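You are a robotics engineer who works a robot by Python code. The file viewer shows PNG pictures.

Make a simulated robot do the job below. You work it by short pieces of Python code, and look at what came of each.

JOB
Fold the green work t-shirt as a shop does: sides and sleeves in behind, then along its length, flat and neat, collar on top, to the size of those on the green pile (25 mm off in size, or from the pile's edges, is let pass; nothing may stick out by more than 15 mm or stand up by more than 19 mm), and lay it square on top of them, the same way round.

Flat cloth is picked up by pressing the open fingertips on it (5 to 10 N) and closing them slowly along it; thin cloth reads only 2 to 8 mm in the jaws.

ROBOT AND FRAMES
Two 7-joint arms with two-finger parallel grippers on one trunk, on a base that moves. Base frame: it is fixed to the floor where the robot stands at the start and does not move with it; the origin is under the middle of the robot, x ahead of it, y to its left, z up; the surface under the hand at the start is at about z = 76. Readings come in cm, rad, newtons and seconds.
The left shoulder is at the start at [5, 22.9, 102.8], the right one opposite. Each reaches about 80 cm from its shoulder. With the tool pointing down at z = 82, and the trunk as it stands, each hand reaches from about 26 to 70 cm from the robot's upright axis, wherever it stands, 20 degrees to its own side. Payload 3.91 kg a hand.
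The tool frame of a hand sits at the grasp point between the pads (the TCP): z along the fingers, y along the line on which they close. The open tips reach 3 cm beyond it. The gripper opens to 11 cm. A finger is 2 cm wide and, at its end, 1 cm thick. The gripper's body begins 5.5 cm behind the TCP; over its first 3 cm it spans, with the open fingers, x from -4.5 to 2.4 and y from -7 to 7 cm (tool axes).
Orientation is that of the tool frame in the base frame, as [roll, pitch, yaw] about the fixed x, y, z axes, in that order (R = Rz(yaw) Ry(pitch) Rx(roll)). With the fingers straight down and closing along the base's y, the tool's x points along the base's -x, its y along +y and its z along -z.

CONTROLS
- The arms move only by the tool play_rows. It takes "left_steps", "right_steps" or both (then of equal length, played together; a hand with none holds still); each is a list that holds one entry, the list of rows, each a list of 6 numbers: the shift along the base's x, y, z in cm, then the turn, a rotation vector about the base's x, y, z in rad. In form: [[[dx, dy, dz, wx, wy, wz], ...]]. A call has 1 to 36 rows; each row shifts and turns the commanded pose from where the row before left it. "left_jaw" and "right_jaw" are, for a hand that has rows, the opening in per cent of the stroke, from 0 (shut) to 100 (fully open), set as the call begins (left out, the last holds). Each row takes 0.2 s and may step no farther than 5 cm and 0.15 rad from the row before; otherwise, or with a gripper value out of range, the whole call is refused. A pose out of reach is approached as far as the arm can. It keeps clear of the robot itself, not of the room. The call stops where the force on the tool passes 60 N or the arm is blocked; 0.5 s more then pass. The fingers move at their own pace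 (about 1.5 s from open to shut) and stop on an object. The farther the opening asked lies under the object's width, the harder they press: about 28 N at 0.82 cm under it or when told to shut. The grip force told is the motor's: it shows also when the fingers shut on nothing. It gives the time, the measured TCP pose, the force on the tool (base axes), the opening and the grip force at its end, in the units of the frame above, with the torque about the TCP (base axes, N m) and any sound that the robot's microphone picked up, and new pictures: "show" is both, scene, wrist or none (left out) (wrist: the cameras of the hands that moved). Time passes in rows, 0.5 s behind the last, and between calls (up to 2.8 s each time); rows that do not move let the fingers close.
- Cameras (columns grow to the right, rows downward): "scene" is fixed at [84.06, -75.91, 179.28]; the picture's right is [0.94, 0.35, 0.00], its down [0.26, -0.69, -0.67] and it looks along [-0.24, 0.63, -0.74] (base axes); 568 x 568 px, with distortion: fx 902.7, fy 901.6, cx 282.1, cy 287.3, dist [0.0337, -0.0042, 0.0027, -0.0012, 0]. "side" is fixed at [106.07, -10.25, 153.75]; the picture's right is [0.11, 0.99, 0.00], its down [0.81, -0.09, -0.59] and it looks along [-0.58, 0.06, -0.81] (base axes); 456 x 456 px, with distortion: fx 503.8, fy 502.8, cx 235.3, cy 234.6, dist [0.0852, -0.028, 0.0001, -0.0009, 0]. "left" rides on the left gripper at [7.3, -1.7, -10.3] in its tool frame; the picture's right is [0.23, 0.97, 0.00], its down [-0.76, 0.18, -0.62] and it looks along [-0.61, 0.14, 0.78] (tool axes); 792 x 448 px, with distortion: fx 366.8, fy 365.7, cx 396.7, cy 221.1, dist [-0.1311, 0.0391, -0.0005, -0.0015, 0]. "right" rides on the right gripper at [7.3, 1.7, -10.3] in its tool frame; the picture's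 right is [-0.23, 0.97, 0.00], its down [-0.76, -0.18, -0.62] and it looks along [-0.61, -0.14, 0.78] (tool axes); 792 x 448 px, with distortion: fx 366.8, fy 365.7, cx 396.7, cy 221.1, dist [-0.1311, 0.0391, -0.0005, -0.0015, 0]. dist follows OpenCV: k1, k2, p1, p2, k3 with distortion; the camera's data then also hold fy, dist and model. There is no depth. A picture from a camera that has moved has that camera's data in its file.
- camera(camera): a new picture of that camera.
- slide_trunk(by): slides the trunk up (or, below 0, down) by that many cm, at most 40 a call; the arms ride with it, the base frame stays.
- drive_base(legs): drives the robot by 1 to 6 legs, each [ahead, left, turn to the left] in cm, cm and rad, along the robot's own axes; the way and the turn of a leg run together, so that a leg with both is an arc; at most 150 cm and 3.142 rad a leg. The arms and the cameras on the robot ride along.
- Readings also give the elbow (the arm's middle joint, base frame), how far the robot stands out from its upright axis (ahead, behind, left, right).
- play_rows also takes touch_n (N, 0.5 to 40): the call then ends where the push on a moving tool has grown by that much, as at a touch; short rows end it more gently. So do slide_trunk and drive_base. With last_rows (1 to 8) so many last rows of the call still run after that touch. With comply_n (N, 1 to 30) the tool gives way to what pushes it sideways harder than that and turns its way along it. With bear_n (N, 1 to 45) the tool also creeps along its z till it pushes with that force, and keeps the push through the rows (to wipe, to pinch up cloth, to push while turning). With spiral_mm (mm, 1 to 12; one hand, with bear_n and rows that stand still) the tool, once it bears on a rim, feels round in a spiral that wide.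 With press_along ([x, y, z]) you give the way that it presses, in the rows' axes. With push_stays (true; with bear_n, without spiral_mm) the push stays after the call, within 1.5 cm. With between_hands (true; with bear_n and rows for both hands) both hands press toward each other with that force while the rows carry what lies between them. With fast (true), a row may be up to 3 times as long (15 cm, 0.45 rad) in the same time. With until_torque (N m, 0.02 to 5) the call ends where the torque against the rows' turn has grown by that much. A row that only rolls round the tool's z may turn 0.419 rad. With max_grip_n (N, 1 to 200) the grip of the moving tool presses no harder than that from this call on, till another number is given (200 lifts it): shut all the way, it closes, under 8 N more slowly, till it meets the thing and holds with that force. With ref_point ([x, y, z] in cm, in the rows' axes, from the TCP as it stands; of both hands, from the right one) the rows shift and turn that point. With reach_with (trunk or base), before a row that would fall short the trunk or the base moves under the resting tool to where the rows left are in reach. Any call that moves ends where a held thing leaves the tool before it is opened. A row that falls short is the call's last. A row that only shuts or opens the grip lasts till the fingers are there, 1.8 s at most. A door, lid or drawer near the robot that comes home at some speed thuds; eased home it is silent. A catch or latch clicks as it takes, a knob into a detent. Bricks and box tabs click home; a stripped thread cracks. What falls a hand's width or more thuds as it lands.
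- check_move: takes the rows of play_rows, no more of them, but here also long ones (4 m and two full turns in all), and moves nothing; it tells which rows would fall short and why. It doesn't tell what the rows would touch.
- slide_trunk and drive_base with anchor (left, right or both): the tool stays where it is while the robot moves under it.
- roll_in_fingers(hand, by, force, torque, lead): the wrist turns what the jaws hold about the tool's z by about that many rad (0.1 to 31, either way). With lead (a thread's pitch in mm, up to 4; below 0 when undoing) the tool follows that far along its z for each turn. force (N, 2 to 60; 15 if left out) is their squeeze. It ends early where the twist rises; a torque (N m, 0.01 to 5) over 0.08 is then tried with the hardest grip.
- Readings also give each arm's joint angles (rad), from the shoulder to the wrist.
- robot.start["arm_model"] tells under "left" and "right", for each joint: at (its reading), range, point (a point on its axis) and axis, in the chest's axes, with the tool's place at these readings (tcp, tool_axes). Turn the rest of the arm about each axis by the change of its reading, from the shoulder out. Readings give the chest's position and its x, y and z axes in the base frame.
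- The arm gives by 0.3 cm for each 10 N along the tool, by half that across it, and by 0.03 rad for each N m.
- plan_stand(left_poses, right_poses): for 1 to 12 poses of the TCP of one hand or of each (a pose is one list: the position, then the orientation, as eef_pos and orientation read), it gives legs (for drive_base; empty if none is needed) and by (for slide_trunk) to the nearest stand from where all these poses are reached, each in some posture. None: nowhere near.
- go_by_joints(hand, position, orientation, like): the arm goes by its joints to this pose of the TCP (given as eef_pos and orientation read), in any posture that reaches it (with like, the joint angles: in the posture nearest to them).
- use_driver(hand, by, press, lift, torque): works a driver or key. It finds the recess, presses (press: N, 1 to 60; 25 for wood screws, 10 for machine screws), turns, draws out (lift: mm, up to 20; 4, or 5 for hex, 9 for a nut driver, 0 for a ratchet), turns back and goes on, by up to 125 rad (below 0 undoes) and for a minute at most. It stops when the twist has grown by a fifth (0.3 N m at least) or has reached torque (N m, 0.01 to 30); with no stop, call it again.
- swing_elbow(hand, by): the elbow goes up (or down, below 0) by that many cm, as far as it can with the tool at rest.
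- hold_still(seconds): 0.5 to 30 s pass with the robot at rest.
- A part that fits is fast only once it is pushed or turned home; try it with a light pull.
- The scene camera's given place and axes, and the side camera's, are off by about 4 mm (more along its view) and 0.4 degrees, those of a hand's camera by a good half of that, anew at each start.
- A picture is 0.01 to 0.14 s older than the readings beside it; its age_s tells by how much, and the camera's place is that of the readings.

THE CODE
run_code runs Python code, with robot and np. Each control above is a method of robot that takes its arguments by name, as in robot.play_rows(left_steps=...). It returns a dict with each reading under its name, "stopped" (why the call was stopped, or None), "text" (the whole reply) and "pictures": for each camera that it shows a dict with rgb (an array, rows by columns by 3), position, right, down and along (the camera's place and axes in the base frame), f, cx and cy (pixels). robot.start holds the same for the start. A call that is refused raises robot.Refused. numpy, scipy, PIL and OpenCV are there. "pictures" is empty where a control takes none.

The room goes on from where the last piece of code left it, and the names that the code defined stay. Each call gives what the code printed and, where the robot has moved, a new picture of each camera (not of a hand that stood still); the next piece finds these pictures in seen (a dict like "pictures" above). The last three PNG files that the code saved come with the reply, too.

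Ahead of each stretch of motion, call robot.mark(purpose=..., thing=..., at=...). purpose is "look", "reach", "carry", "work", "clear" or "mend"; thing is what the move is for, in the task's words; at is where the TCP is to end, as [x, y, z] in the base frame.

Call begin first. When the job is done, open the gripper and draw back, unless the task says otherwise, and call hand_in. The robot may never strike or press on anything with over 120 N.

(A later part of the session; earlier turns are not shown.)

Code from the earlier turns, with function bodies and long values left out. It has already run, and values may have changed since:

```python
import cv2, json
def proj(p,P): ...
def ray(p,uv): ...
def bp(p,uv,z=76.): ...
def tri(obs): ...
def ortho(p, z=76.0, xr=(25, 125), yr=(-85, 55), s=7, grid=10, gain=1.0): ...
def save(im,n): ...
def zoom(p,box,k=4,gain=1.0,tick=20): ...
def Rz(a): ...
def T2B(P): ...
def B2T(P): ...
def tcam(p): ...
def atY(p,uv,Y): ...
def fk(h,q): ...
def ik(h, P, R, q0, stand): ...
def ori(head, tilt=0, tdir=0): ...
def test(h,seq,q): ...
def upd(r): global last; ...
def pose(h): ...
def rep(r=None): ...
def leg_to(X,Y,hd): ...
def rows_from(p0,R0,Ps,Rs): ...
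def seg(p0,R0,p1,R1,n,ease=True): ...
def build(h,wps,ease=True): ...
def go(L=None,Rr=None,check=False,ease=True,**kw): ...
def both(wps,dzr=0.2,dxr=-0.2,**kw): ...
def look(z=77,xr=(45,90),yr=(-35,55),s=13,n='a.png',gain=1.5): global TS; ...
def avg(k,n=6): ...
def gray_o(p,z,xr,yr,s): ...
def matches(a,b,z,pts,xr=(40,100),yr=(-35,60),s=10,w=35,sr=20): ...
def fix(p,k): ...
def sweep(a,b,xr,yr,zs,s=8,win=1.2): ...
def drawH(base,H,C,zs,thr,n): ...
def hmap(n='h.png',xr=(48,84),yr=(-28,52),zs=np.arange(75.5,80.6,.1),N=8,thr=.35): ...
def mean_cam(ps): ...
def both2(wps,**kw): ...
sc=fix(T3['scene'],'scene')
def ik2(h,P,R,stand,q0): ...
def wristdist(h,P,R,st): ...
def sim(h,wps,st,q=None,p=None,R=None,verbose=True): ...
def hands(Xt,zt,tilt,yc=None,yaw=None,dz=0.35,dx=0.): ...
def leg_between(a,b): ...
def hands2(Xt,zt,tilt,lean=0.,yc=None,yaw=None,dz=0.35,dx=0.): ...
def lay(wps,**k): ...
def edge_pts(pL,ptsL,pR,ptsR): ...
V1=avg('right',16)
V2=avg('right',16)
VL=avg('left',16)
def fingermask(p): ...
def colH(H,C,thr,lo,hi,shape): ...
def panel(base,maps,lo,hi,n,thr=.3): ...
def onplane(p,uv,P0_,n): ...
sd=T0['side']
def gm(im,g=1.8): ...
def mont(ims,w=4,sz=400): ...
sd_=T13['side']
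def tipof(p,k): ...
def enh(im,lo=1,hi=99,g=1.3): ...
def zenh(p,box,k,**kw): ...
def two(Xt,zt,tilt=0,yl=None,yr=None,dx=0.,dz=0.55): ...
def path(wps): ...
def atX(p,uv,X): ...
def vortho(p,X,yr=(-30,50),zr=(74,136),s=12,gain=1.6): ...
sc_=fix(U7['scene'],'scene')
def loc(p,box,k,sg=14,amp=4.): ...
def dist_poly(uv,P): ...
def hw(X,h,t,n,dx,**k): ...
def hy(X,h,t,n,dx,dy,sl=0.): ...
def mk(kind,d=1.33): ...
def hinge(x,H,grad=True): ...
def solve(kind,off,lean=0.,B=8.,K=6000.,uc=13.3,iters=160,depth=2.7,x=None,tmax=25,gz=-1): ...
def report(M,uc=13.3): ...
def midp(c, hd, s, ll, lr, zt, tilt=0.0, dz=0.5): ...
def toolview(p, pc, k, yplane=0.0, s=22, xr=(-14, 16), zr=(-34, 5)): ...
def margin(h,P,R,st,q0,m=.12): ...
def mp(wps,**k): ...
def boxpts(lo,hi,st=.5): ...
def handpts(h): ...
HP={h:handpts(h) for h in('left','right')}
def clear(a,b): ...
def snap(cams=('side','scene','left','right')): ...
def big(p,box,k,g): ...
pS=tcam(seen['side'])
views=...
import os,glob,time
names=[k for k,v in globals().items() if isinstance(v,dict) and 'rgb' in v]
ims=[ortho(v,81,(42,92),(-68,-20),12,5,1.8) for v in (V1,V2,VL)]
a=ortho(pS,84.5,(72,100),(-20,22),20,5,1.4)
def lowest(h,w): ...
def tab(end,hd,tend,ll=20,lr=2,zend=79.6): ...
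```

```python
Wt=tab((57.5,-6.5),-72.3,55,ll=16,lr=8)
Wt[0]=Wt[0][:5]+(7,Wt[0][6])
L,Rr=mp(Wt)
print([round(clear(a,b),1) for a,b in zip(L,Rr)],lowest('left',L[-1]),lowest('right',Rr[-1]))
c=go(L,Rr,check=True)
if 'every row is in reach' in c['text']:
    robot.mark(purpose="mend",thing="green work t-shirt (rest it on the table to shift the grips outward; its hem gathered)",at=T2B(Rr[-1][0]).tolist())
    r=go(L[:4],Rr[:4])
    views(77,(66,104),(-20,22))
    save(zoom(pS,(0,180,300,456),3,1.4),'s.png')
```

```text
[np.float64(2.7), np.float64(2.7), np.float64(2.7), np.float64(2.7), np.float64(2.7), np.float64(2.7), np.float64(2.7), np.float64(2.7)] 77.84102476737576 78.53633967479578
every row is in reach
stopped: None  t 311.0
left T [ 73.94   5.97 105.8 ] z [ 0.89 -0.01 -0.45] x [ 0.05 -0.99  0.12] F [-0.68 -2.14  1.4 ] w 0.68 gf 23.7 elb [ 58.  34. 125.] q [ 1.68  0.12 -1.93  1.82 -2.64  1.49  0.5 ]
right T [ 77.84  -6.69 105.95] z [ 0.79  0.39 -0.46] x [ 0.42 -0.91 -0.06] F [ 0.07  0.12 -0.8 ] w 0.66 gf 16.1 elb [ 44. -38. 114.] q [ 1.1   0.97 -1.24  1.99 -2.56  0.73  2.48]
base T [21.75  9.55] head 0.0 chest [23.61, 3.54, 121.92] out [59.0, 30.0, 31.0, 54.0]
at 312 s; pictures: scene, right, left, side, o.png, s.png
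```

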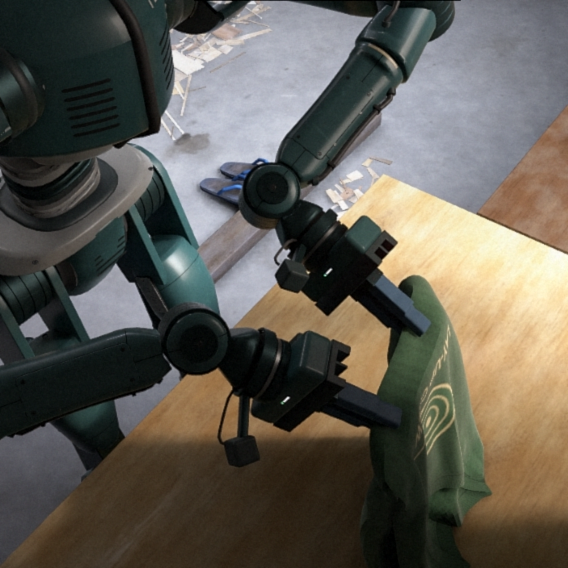

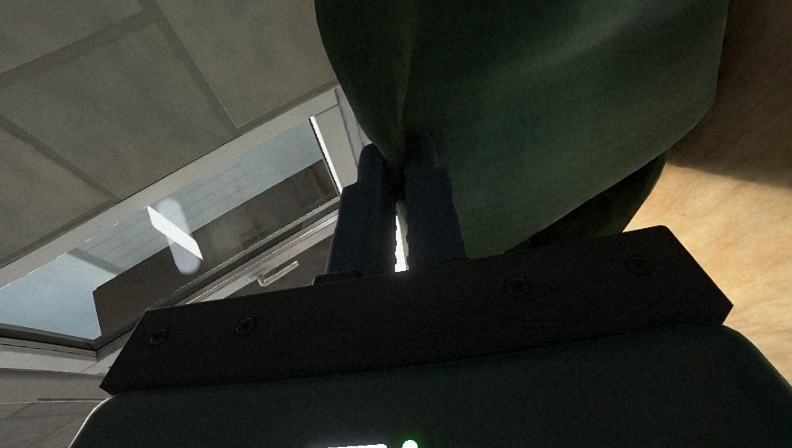

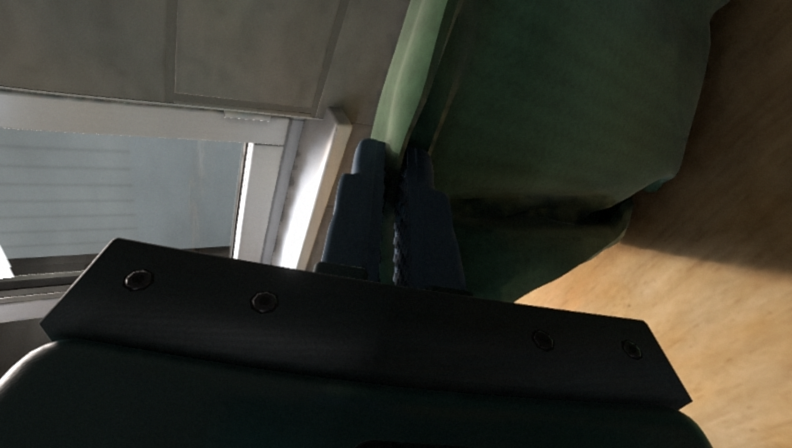

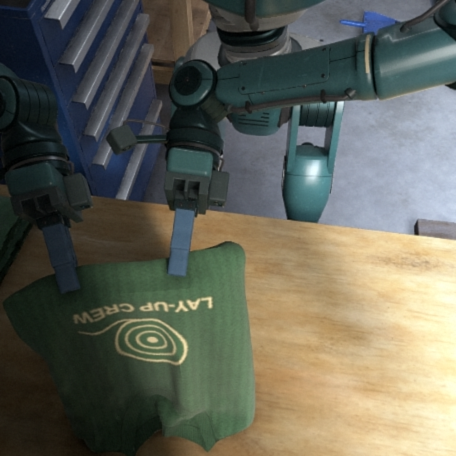

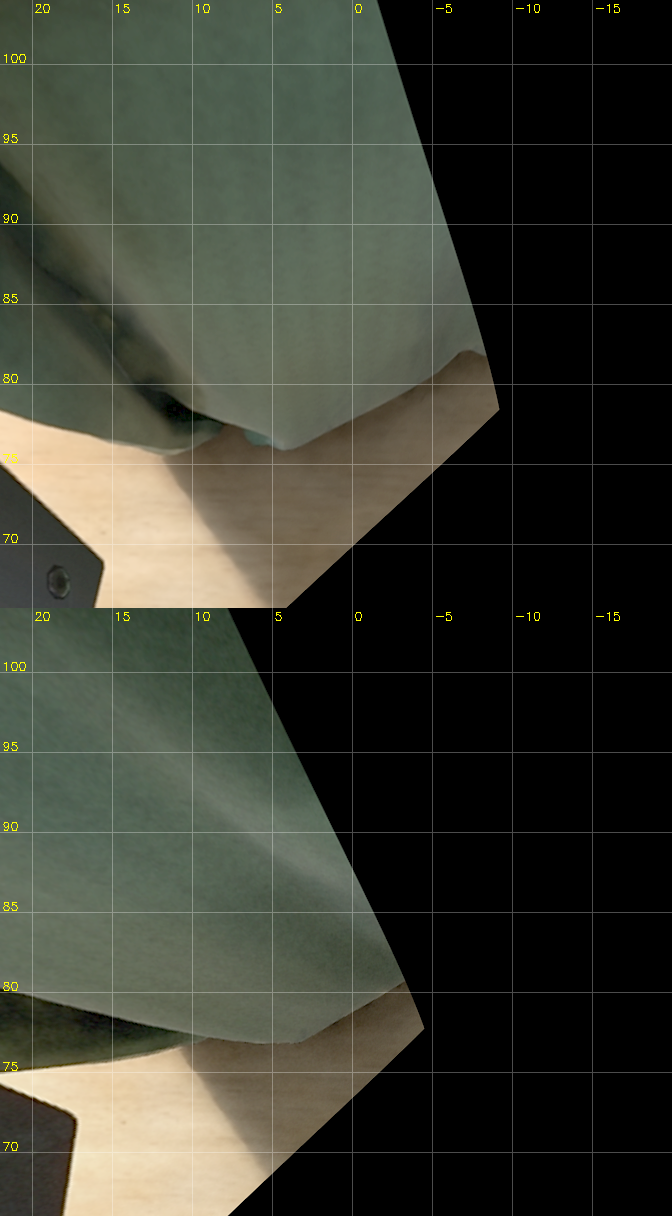

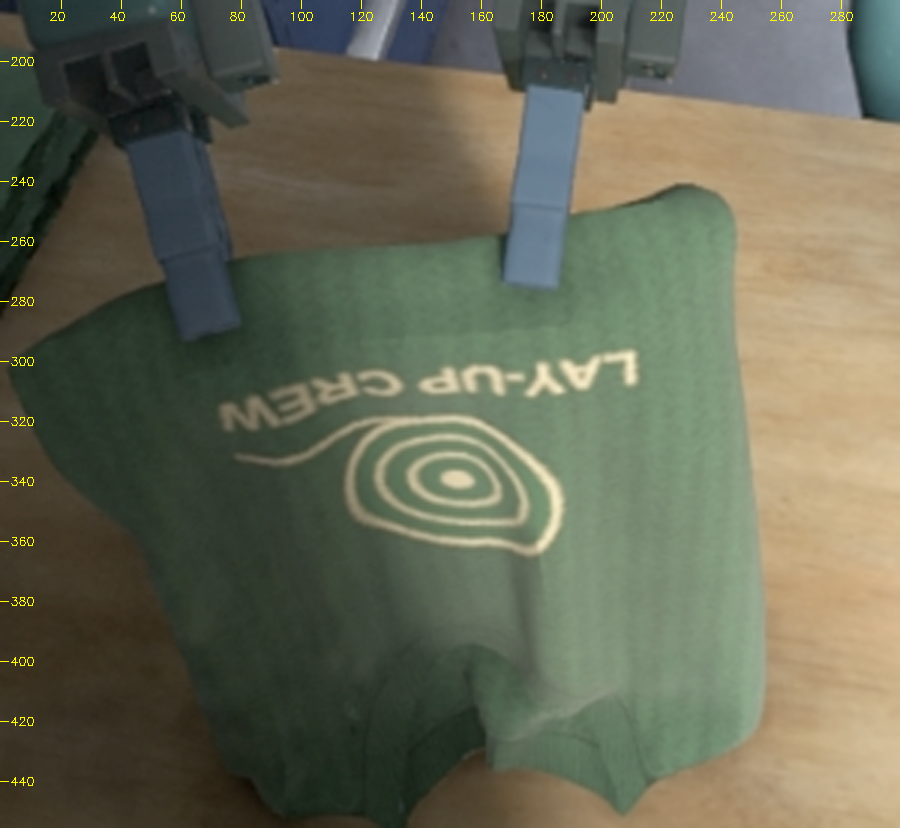

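```python
r=go(L[4:],Rr[4:])
pL=avg('left',5);pR=avg('right',5);pS=avg('side',4);pC=fix(avg('scene',4),'scene')
save(np.hstack([ortho(pS,77.5,(48,100),(-26,22),14,5,1.4),ortho(pC,77.5,(48,100),(-26,22),14,5,1.9)]),'o.png')
save(np.hstack([zoom(pL,(280,0,520,300),3,1.9),zoom(pR,(280,0,520,300),3,1.9)]),'h.png')
```

```text
stopped: None  t 315.8
left T [53.16 -0.73 81.28] z [ 0.83 -0.03 -0.55] x [ 0.08 -0.98  0.17] F [-0.7  -2.46  1.6 ] w 0.68 gf 23.5 elb [ 52.  20. 108.] q [ 1.11 -0.35 -2.34  1.59 -2.83  1.73  1.01]
right T [ 57.14 -13.39  81.39] z [ 0.72  0.38 -0.57] x [ 0.41 -0.91 -0.08] F [-0.01  0.82 -0.1 ] w 0.66 gf 15.9 elb [ 19. -35. 101.] q [-0.47  0.8  -0.3   2.07 -2.83  0.37  1.92]
base T [21.76  9.54] head 0.0 chest [23.57, 3.54, 121.85] out [38.0, 30.0, 30.0, 52.0]
at 316 s; pictures: scene, right, left, side, o.png, h.png
```

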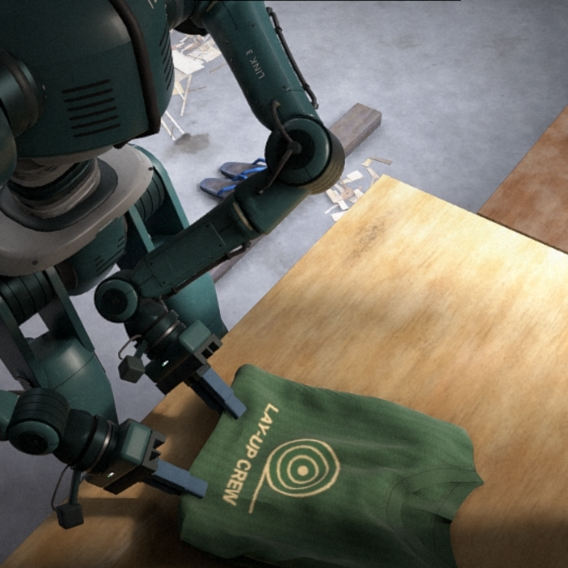

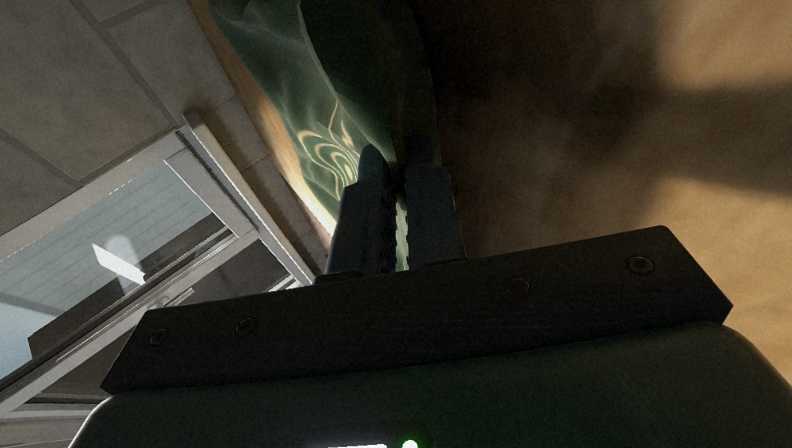

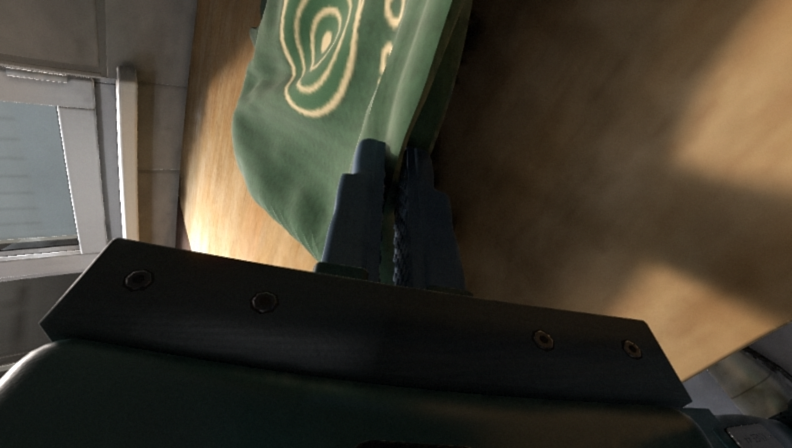

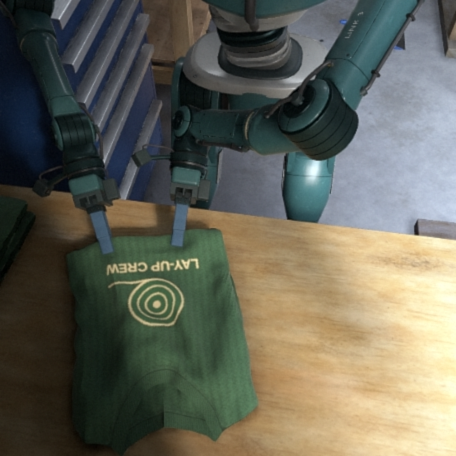

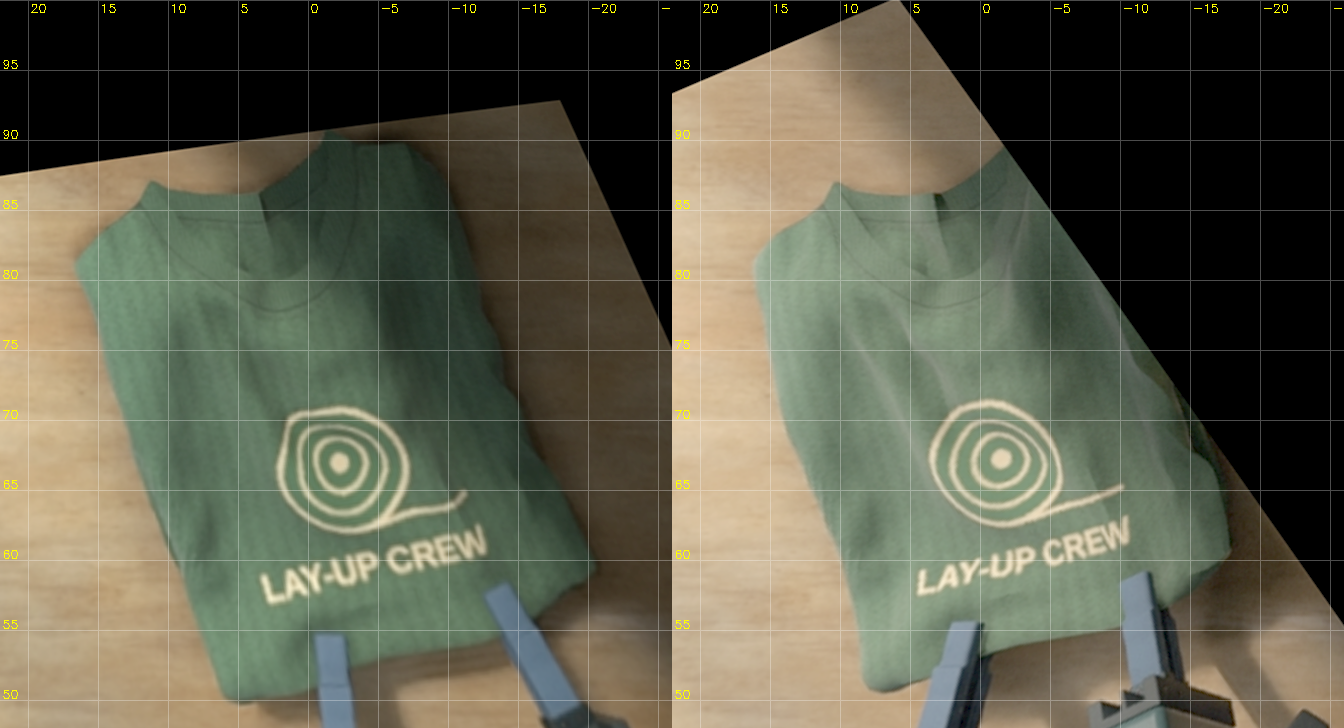

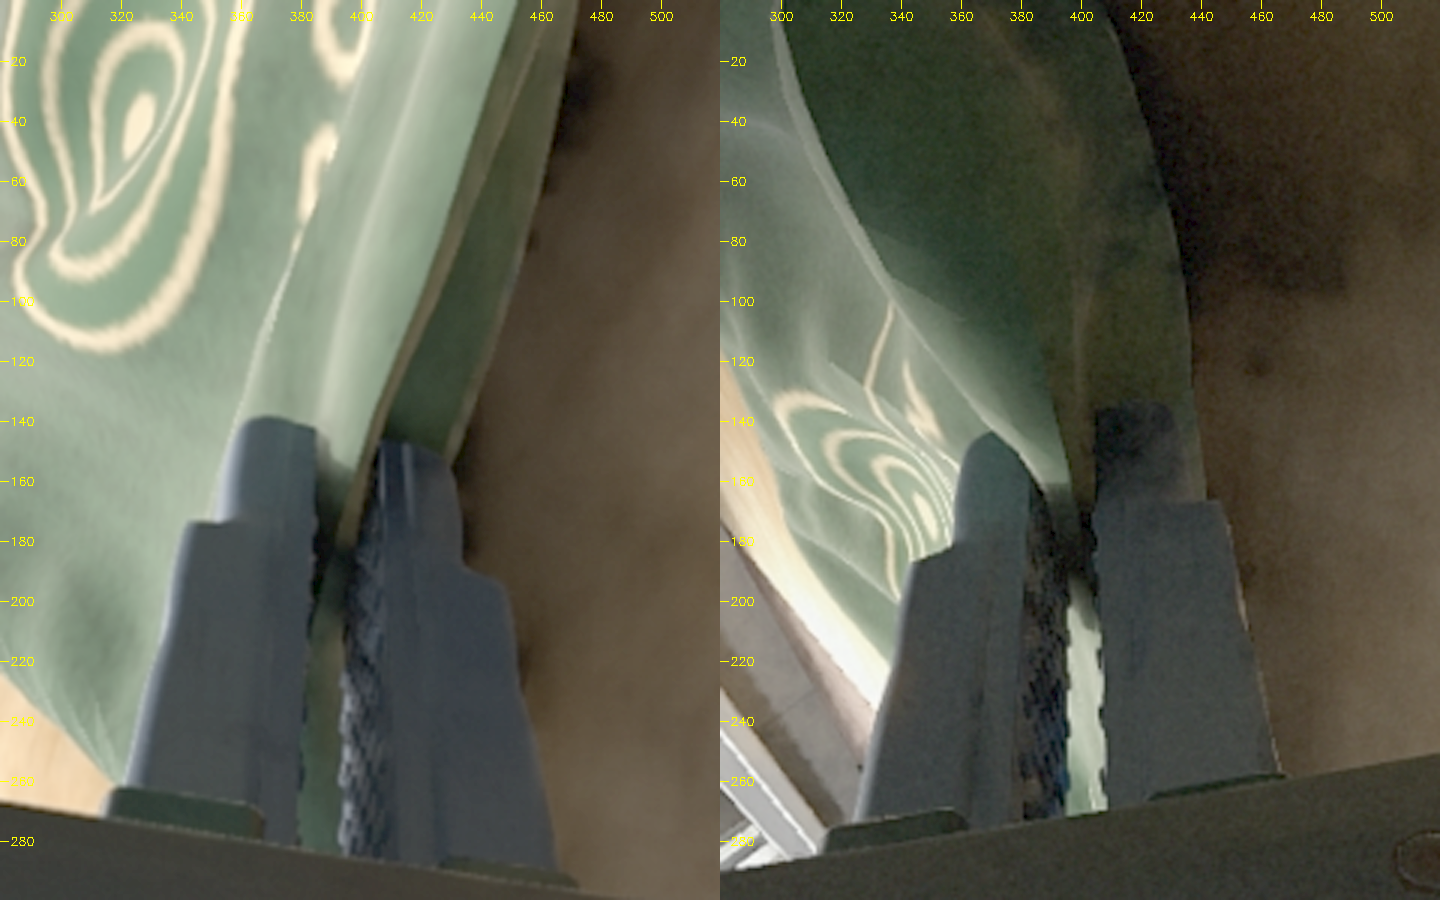

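```python
def rortho(p,z,c,hd,ur,vr,s=20,gain=1.5,grid=2):
    # u: along hd (to the right hand), v: toward the collar
    e=np.array([np.cos(np.radians(hd)),np.sin(np.radians(hd))]);n=np.array([-e[1],e[0]])
    us=ur[0]+(np.arange(int((ur[1]-ur[0])*s))+.5)/s;vs=vr[1]-(np.arange(int((vr[1]-vr[0])*s))+.5)/s
    U,V=np.meshgrid(us,vs);P=np.array(c)+U[...,None]*e+V[...,None]*n
    uv=proj(p,np.concatenate([P,np.full(U.shape+(1,),z)],-1)).astype(np.float32)
    im=gm(cv2.remap(np.ascontiguousarray(p['rgb']),uv[...,0],uv[...,1],cv2.INTER_CUBIC),gain)
    ov=im.copy()
    for u in range(int(np.ceil(ur[0]/grid)*grid),int(ur[1])+1,grid):
        x=int((u-ur[0])*s);cv2.line(ov,(x,0),(x,im.shape[0]),(255,255,255),1)
        for o in(im,ov):cv2.putText(o,str(u),(x+2,12),0,.4,(255,255,0),1)
    for v in range(int(np.ceil(vr[0]/grid)*grid),int(vr[1])+1,grid):
        y=int((vr[1]-v)*s);cv2.line(ov,(0,y),(im.shape[1],y),(255,255,255),1)
        for o in(im,ov):cv2.putText(o,str(v),(2,y-2),0,.4,(255,255,0),1)
    return cv2.addWeighted(im,.78,ov,.22,0)
save(np.vstack([rortho(pS,80.5,(57.5,-6.5),-72.3,(-18,18),(-6,8),36,1.4),rortho(pC,80.5,(57.5,-6.5),-72.3,(-18,18),(-6,8),36,1.9)]),'o.png')
```

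```text
at 316 s; pictures: o.png
```

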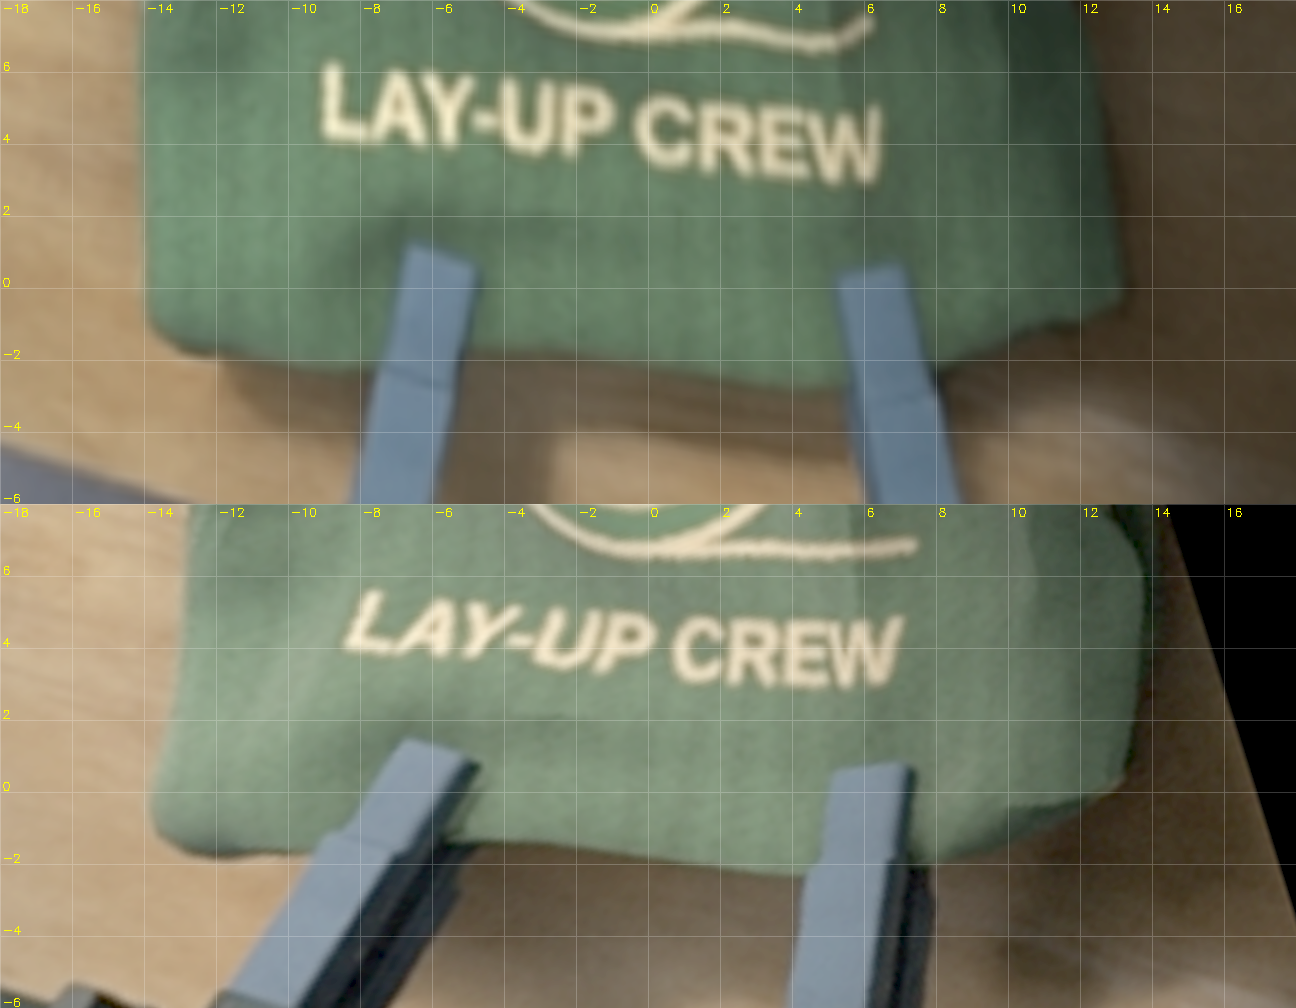

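```python
eh=np.array([np.cos(np.radians(-72.3)),np.sin(np.radians(-72.3)),0]);nh=np.array([-eh[1],eh[0],0])
fd=np.sin(np.radians(55))*nh+np.array([0,0,-np.cos(np.radians(55))])
p,Q=pose('left');p1=p-1.8*eh+.3*fd
Lw=[(p,Q,3),(p1,Q,4)]
c=go(Lw,None,check=True)
if 'every row is in reach' in c['text']:
    robot.mark(purpose="mend",thing="green work t-shirt (shift the left grip outward along the fold)",at=T2B(p1).tolist())
    r=go(Lw,None,left_jaw=19)
    def foldview():
        global pL,pR,pS,pC
        pL=avg('left',5);pR=avg('right',5);pS=avg('side',4);pC=fix(avg('scene',4),'scene')
        save(np.vstack([rortho(pS,80.5,(57.5,-6.5),-72.3,(-18,18),(-6,8),36,1.4),rortho(pC,80.5,(57.5,-6.5),-72.3,(-18,18),(-6,8),36,1.9)]),'o.png')
        save(np.hstack([zoom(pL,(280,0,520,300),3,1.9),zoom(pR,(280,0,520,300),3,1.9)]),'h.png')
    foldview()
```

```text
every row is in reach
stopped: None  t 318.1
left T [52.86  1.1  81.14] z [ 0.83 -0.03 -0.55] x [ 0.08 -0.98  0.17] F [-0.69 -1.32  1.7 ] w 2.08 gf 0.3 elb [ 52.  22. 108.] q [ 1.12 -0.31 -2.36  1.65 -2.84  1.75  1.04]
right T [ 57.14 -13.42  81.41] z [ 0.73  0.38 -0.57] x [ 0.41 -0.91 -0.08] F [ 0.32 -0.43 -0.1 ] w 0.66 gf 15.8 elb [ 19. -35. 101.] q [-0.47  0.81 -0.3   2.07 -2.83  0.37  1.92]
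base T [21.76  9.54] head 0.0 chest [23.56, 3.54, 121.85] out [38.0, 30.0, 30.0, 52.0]
at 318 s; pictures: scene, left, side, o.png, h.png
```

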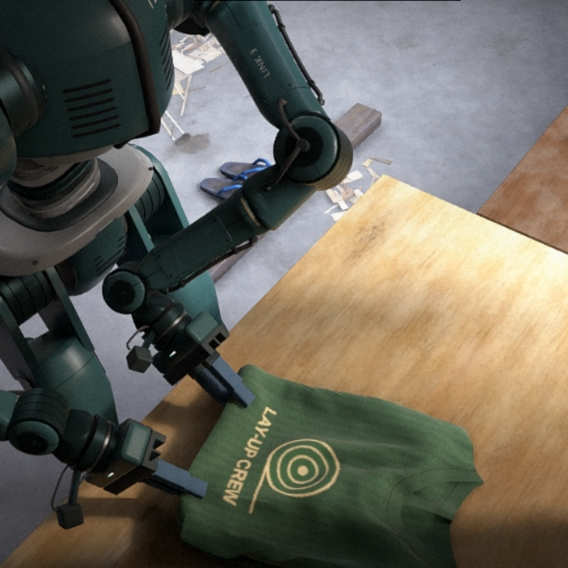

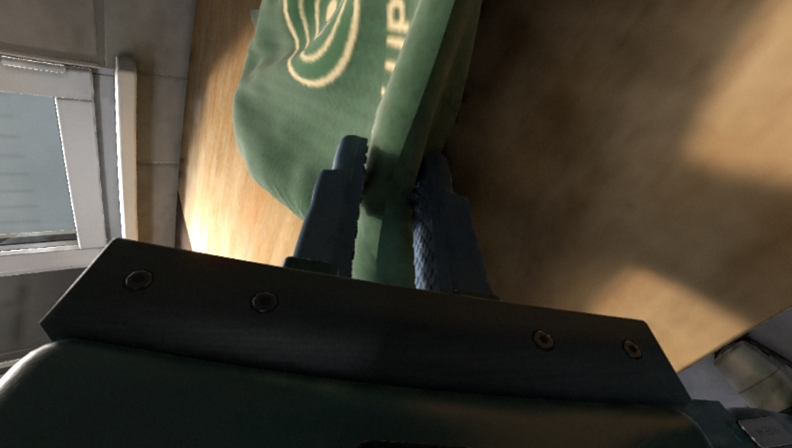

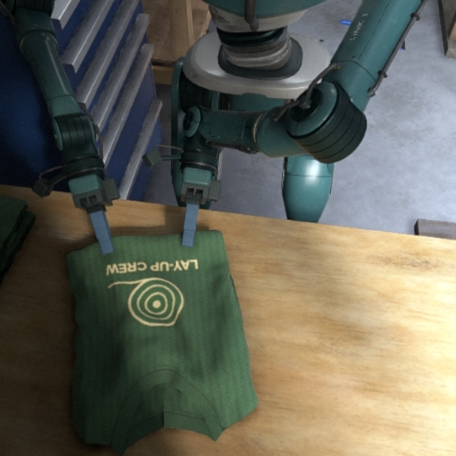

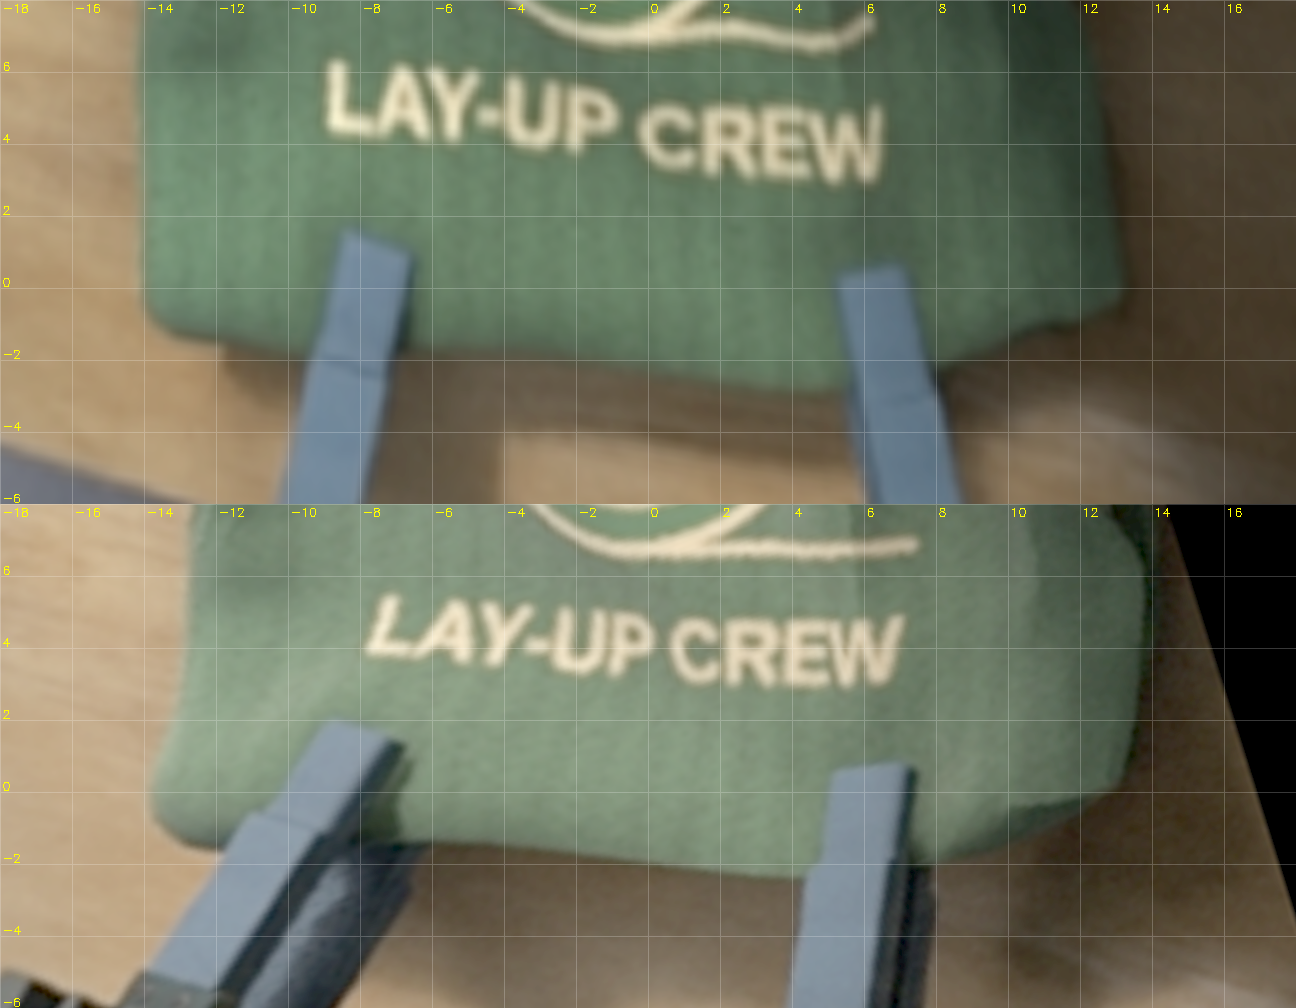

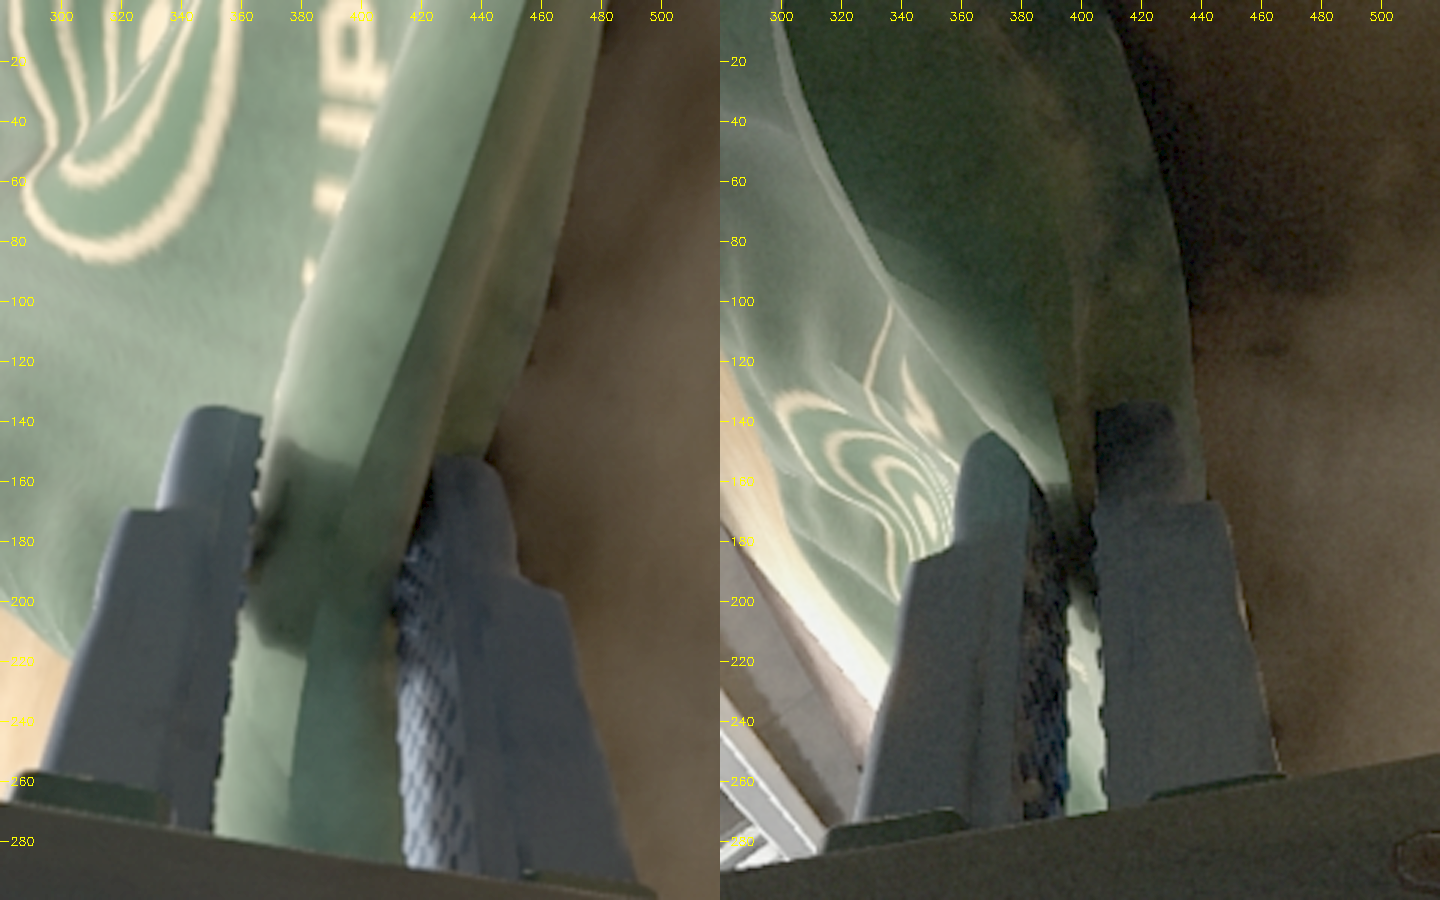

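```python
p,Q=pose('left');p1=p-.4*eh+.45*fd
r=go([(p1,Q,2)],None)
r=robot.play_rows(left_steps=[[[0]*6]*4],left_jaw=0);rep(r)
foldview()
```

```text
stopped: None  t 318.7
left T [53.06  1.57 80.86] z [ 0.83 -0.03 -0.55] x [ 0.08 -0.98  0.17] F [-1.1  -1.32  1.9 ] w 2.08 gf 0.4 elb [ 53.  22. 108.] q [ 1.12 -0.3  -2.37  1.66 -2.85  1.74  1.04]
right T [ 57.15 -13.41  81.42] z [ 0.73  0.38 -0.57] x [ 0.41 -0.91 -0.08] F [ 0.32 -0.43 -0.1 ] w 0.66 gf 15.4 elb [ 19. -35. 101.] q [-0.47  0.81 -0.3   2.07 -2.83  0.37  1.92]
base T [21.76  9.54] head 0.0 chest [23.56, 3.55, 121.85] out [38.0, 30.0, 30.0, 52.0]
stopped: None  t 320.1
left T [53.08  1.55 80.88] z [ 0.83 -0.02 -0.55] x [ 0.08 -0.98  0.16] F [-0.67 -1.    1.6 ] w 0.76 gf 20.5 elb [ 53.  22. 108.] q [ 1.12 -0.3  -2.37  1.66 -2.85  1.74  1.04]
right T [ 57.15 -13.42  81.42] z [ 0.73  0.38 -0.57] x [ 0.41 -0.91 -0.08] F [ 0.32 -0.43  0.  ] w 0.66 gf 15.6 elb [ 19. -35. 101.] q [-0.47  0.81 -0.3   2.07 -2.83  0.37  1.92]
base T [21.76  9.54] head 0.0 chest [23.56, 3.55, 121.85] out [38.0, 30.0, 30.0, 52.0]
at 320 s; pictures: scene, left, side, o.png, h.png
```

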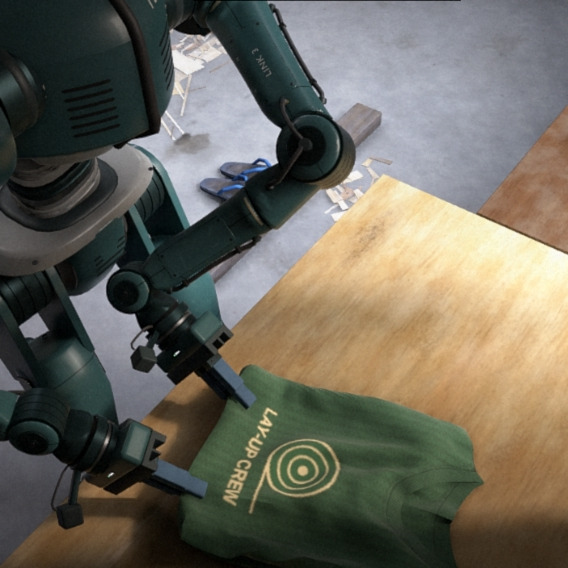

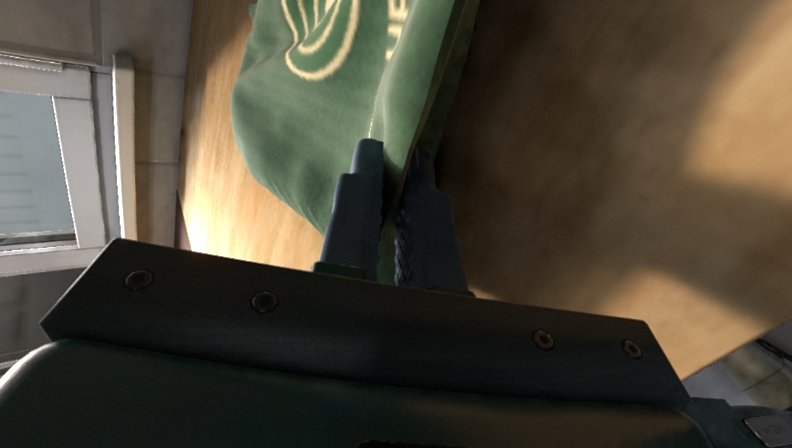

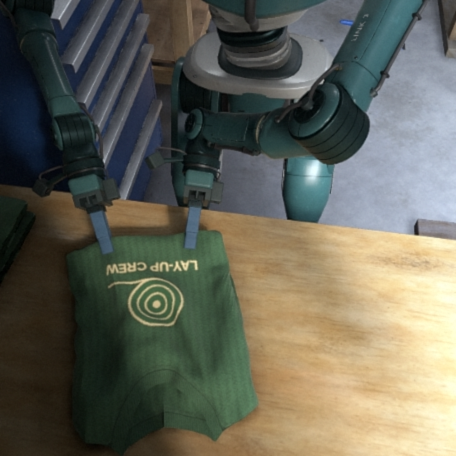

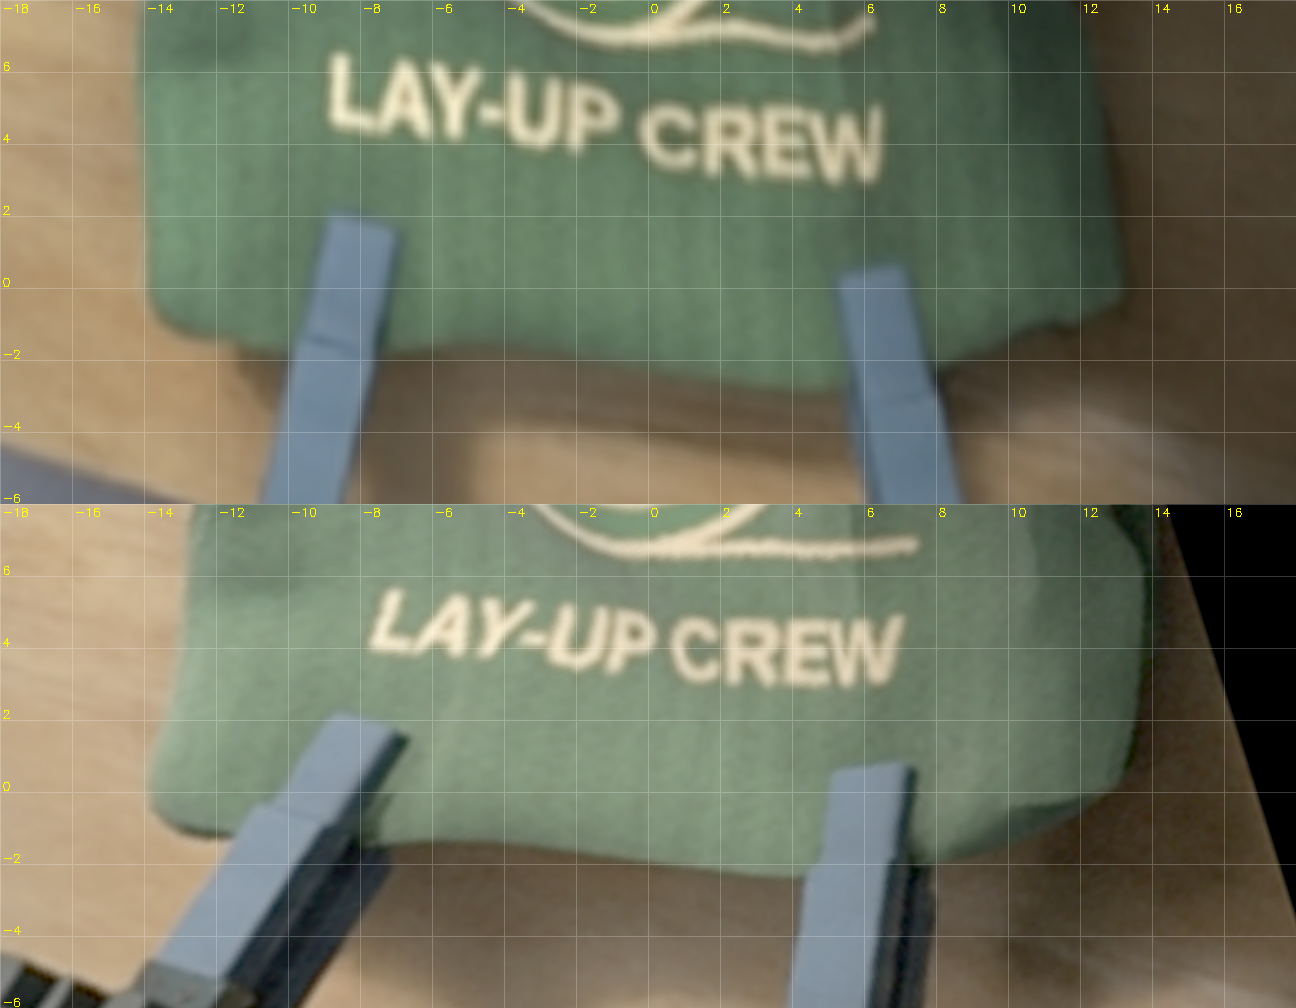

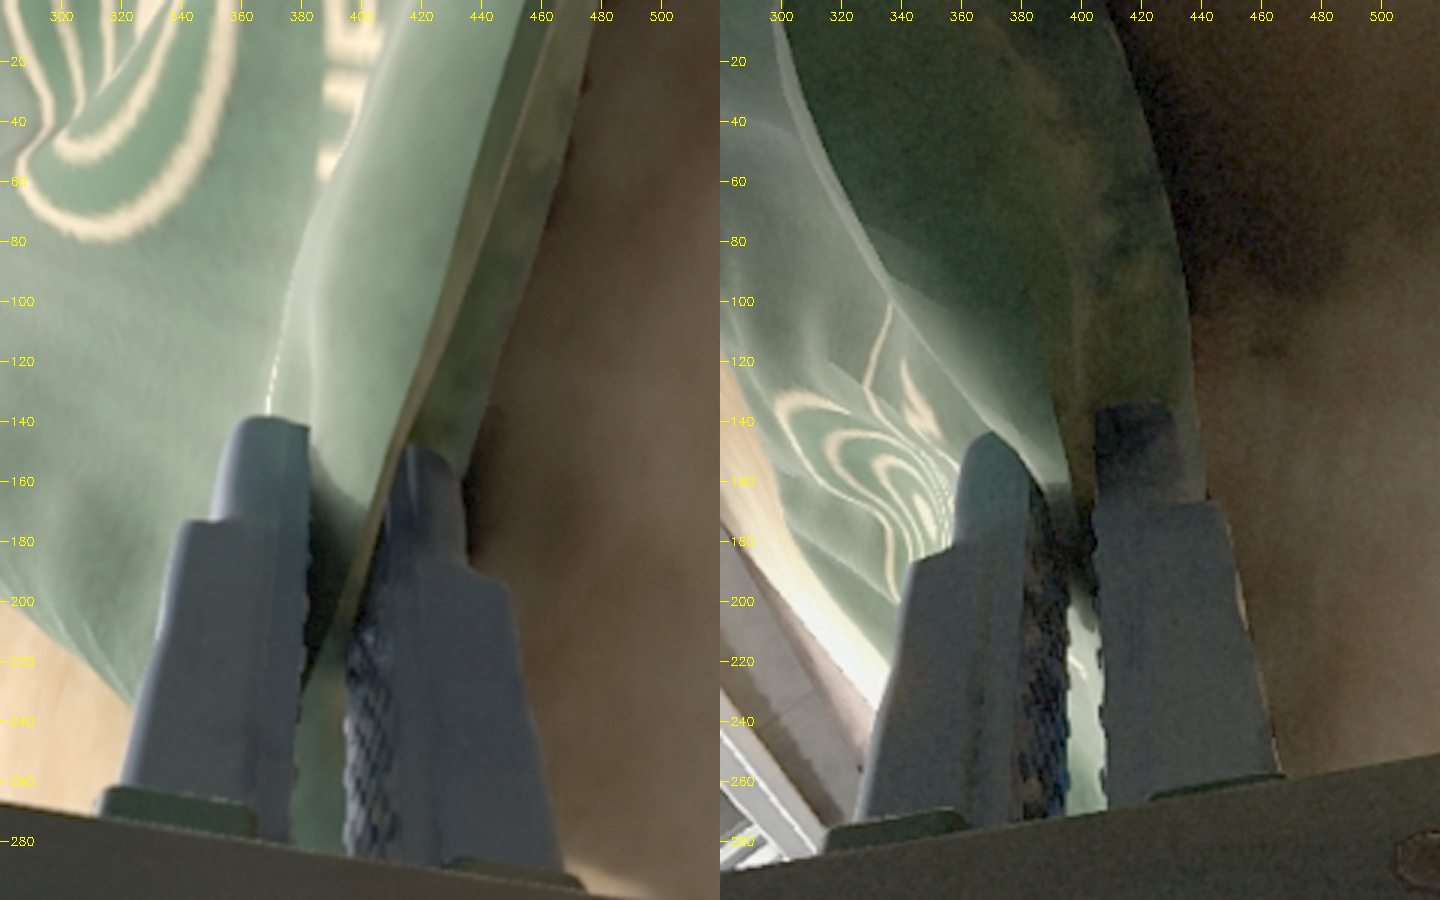

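```python
p,Q=pose('right');p1=p+1.5*eh+.85*fd
Rw=[(p,Q,3),(p1,Q,4)]
c=go(None,Rw,check=True)
if 'every row is in reach' in c['text']:
    robot.mark(purpose="mend",thing="green work t-shirt (shift the right grip outward along the fold)",at=T2B(p1).tolist())
    r=go(None,Rw,right_jaw=19)
    foldview()
```

```text
every row is in reach
stopped: None  t 322.3
left T [53.08  1.55 80.88] z [ 0.83 -0.02 -0.55] x [ 0.08 -0.98  0.16] F [-0.45 -1.05  1.3 ] w 0.76 gf 20.8 elb [ 53.  22. 108.] q [ 1.12 -0.3  -2.37  1.66 -2.85  1.74  1.04]
right T [ 58.27 -14.71  80.87] z [ 0.72  0.38 -0.57] x [ 0.41 -0.91 -0.08] F [-0.12 -0.34  0.1 ] w 2.06 gf 0.1 elb [ 19. -35. 101.] q [-0.45  0.79 -0.27  2.02 -2.67  0.35  1.76]
base T [21.76  9.54] head 0.0 chest [23.56, 3.54, 121.88] out [40.0, 30.0, 30.0, 52.0]
at 323 s; pictures: scene, right, side, o.png, h.png
```

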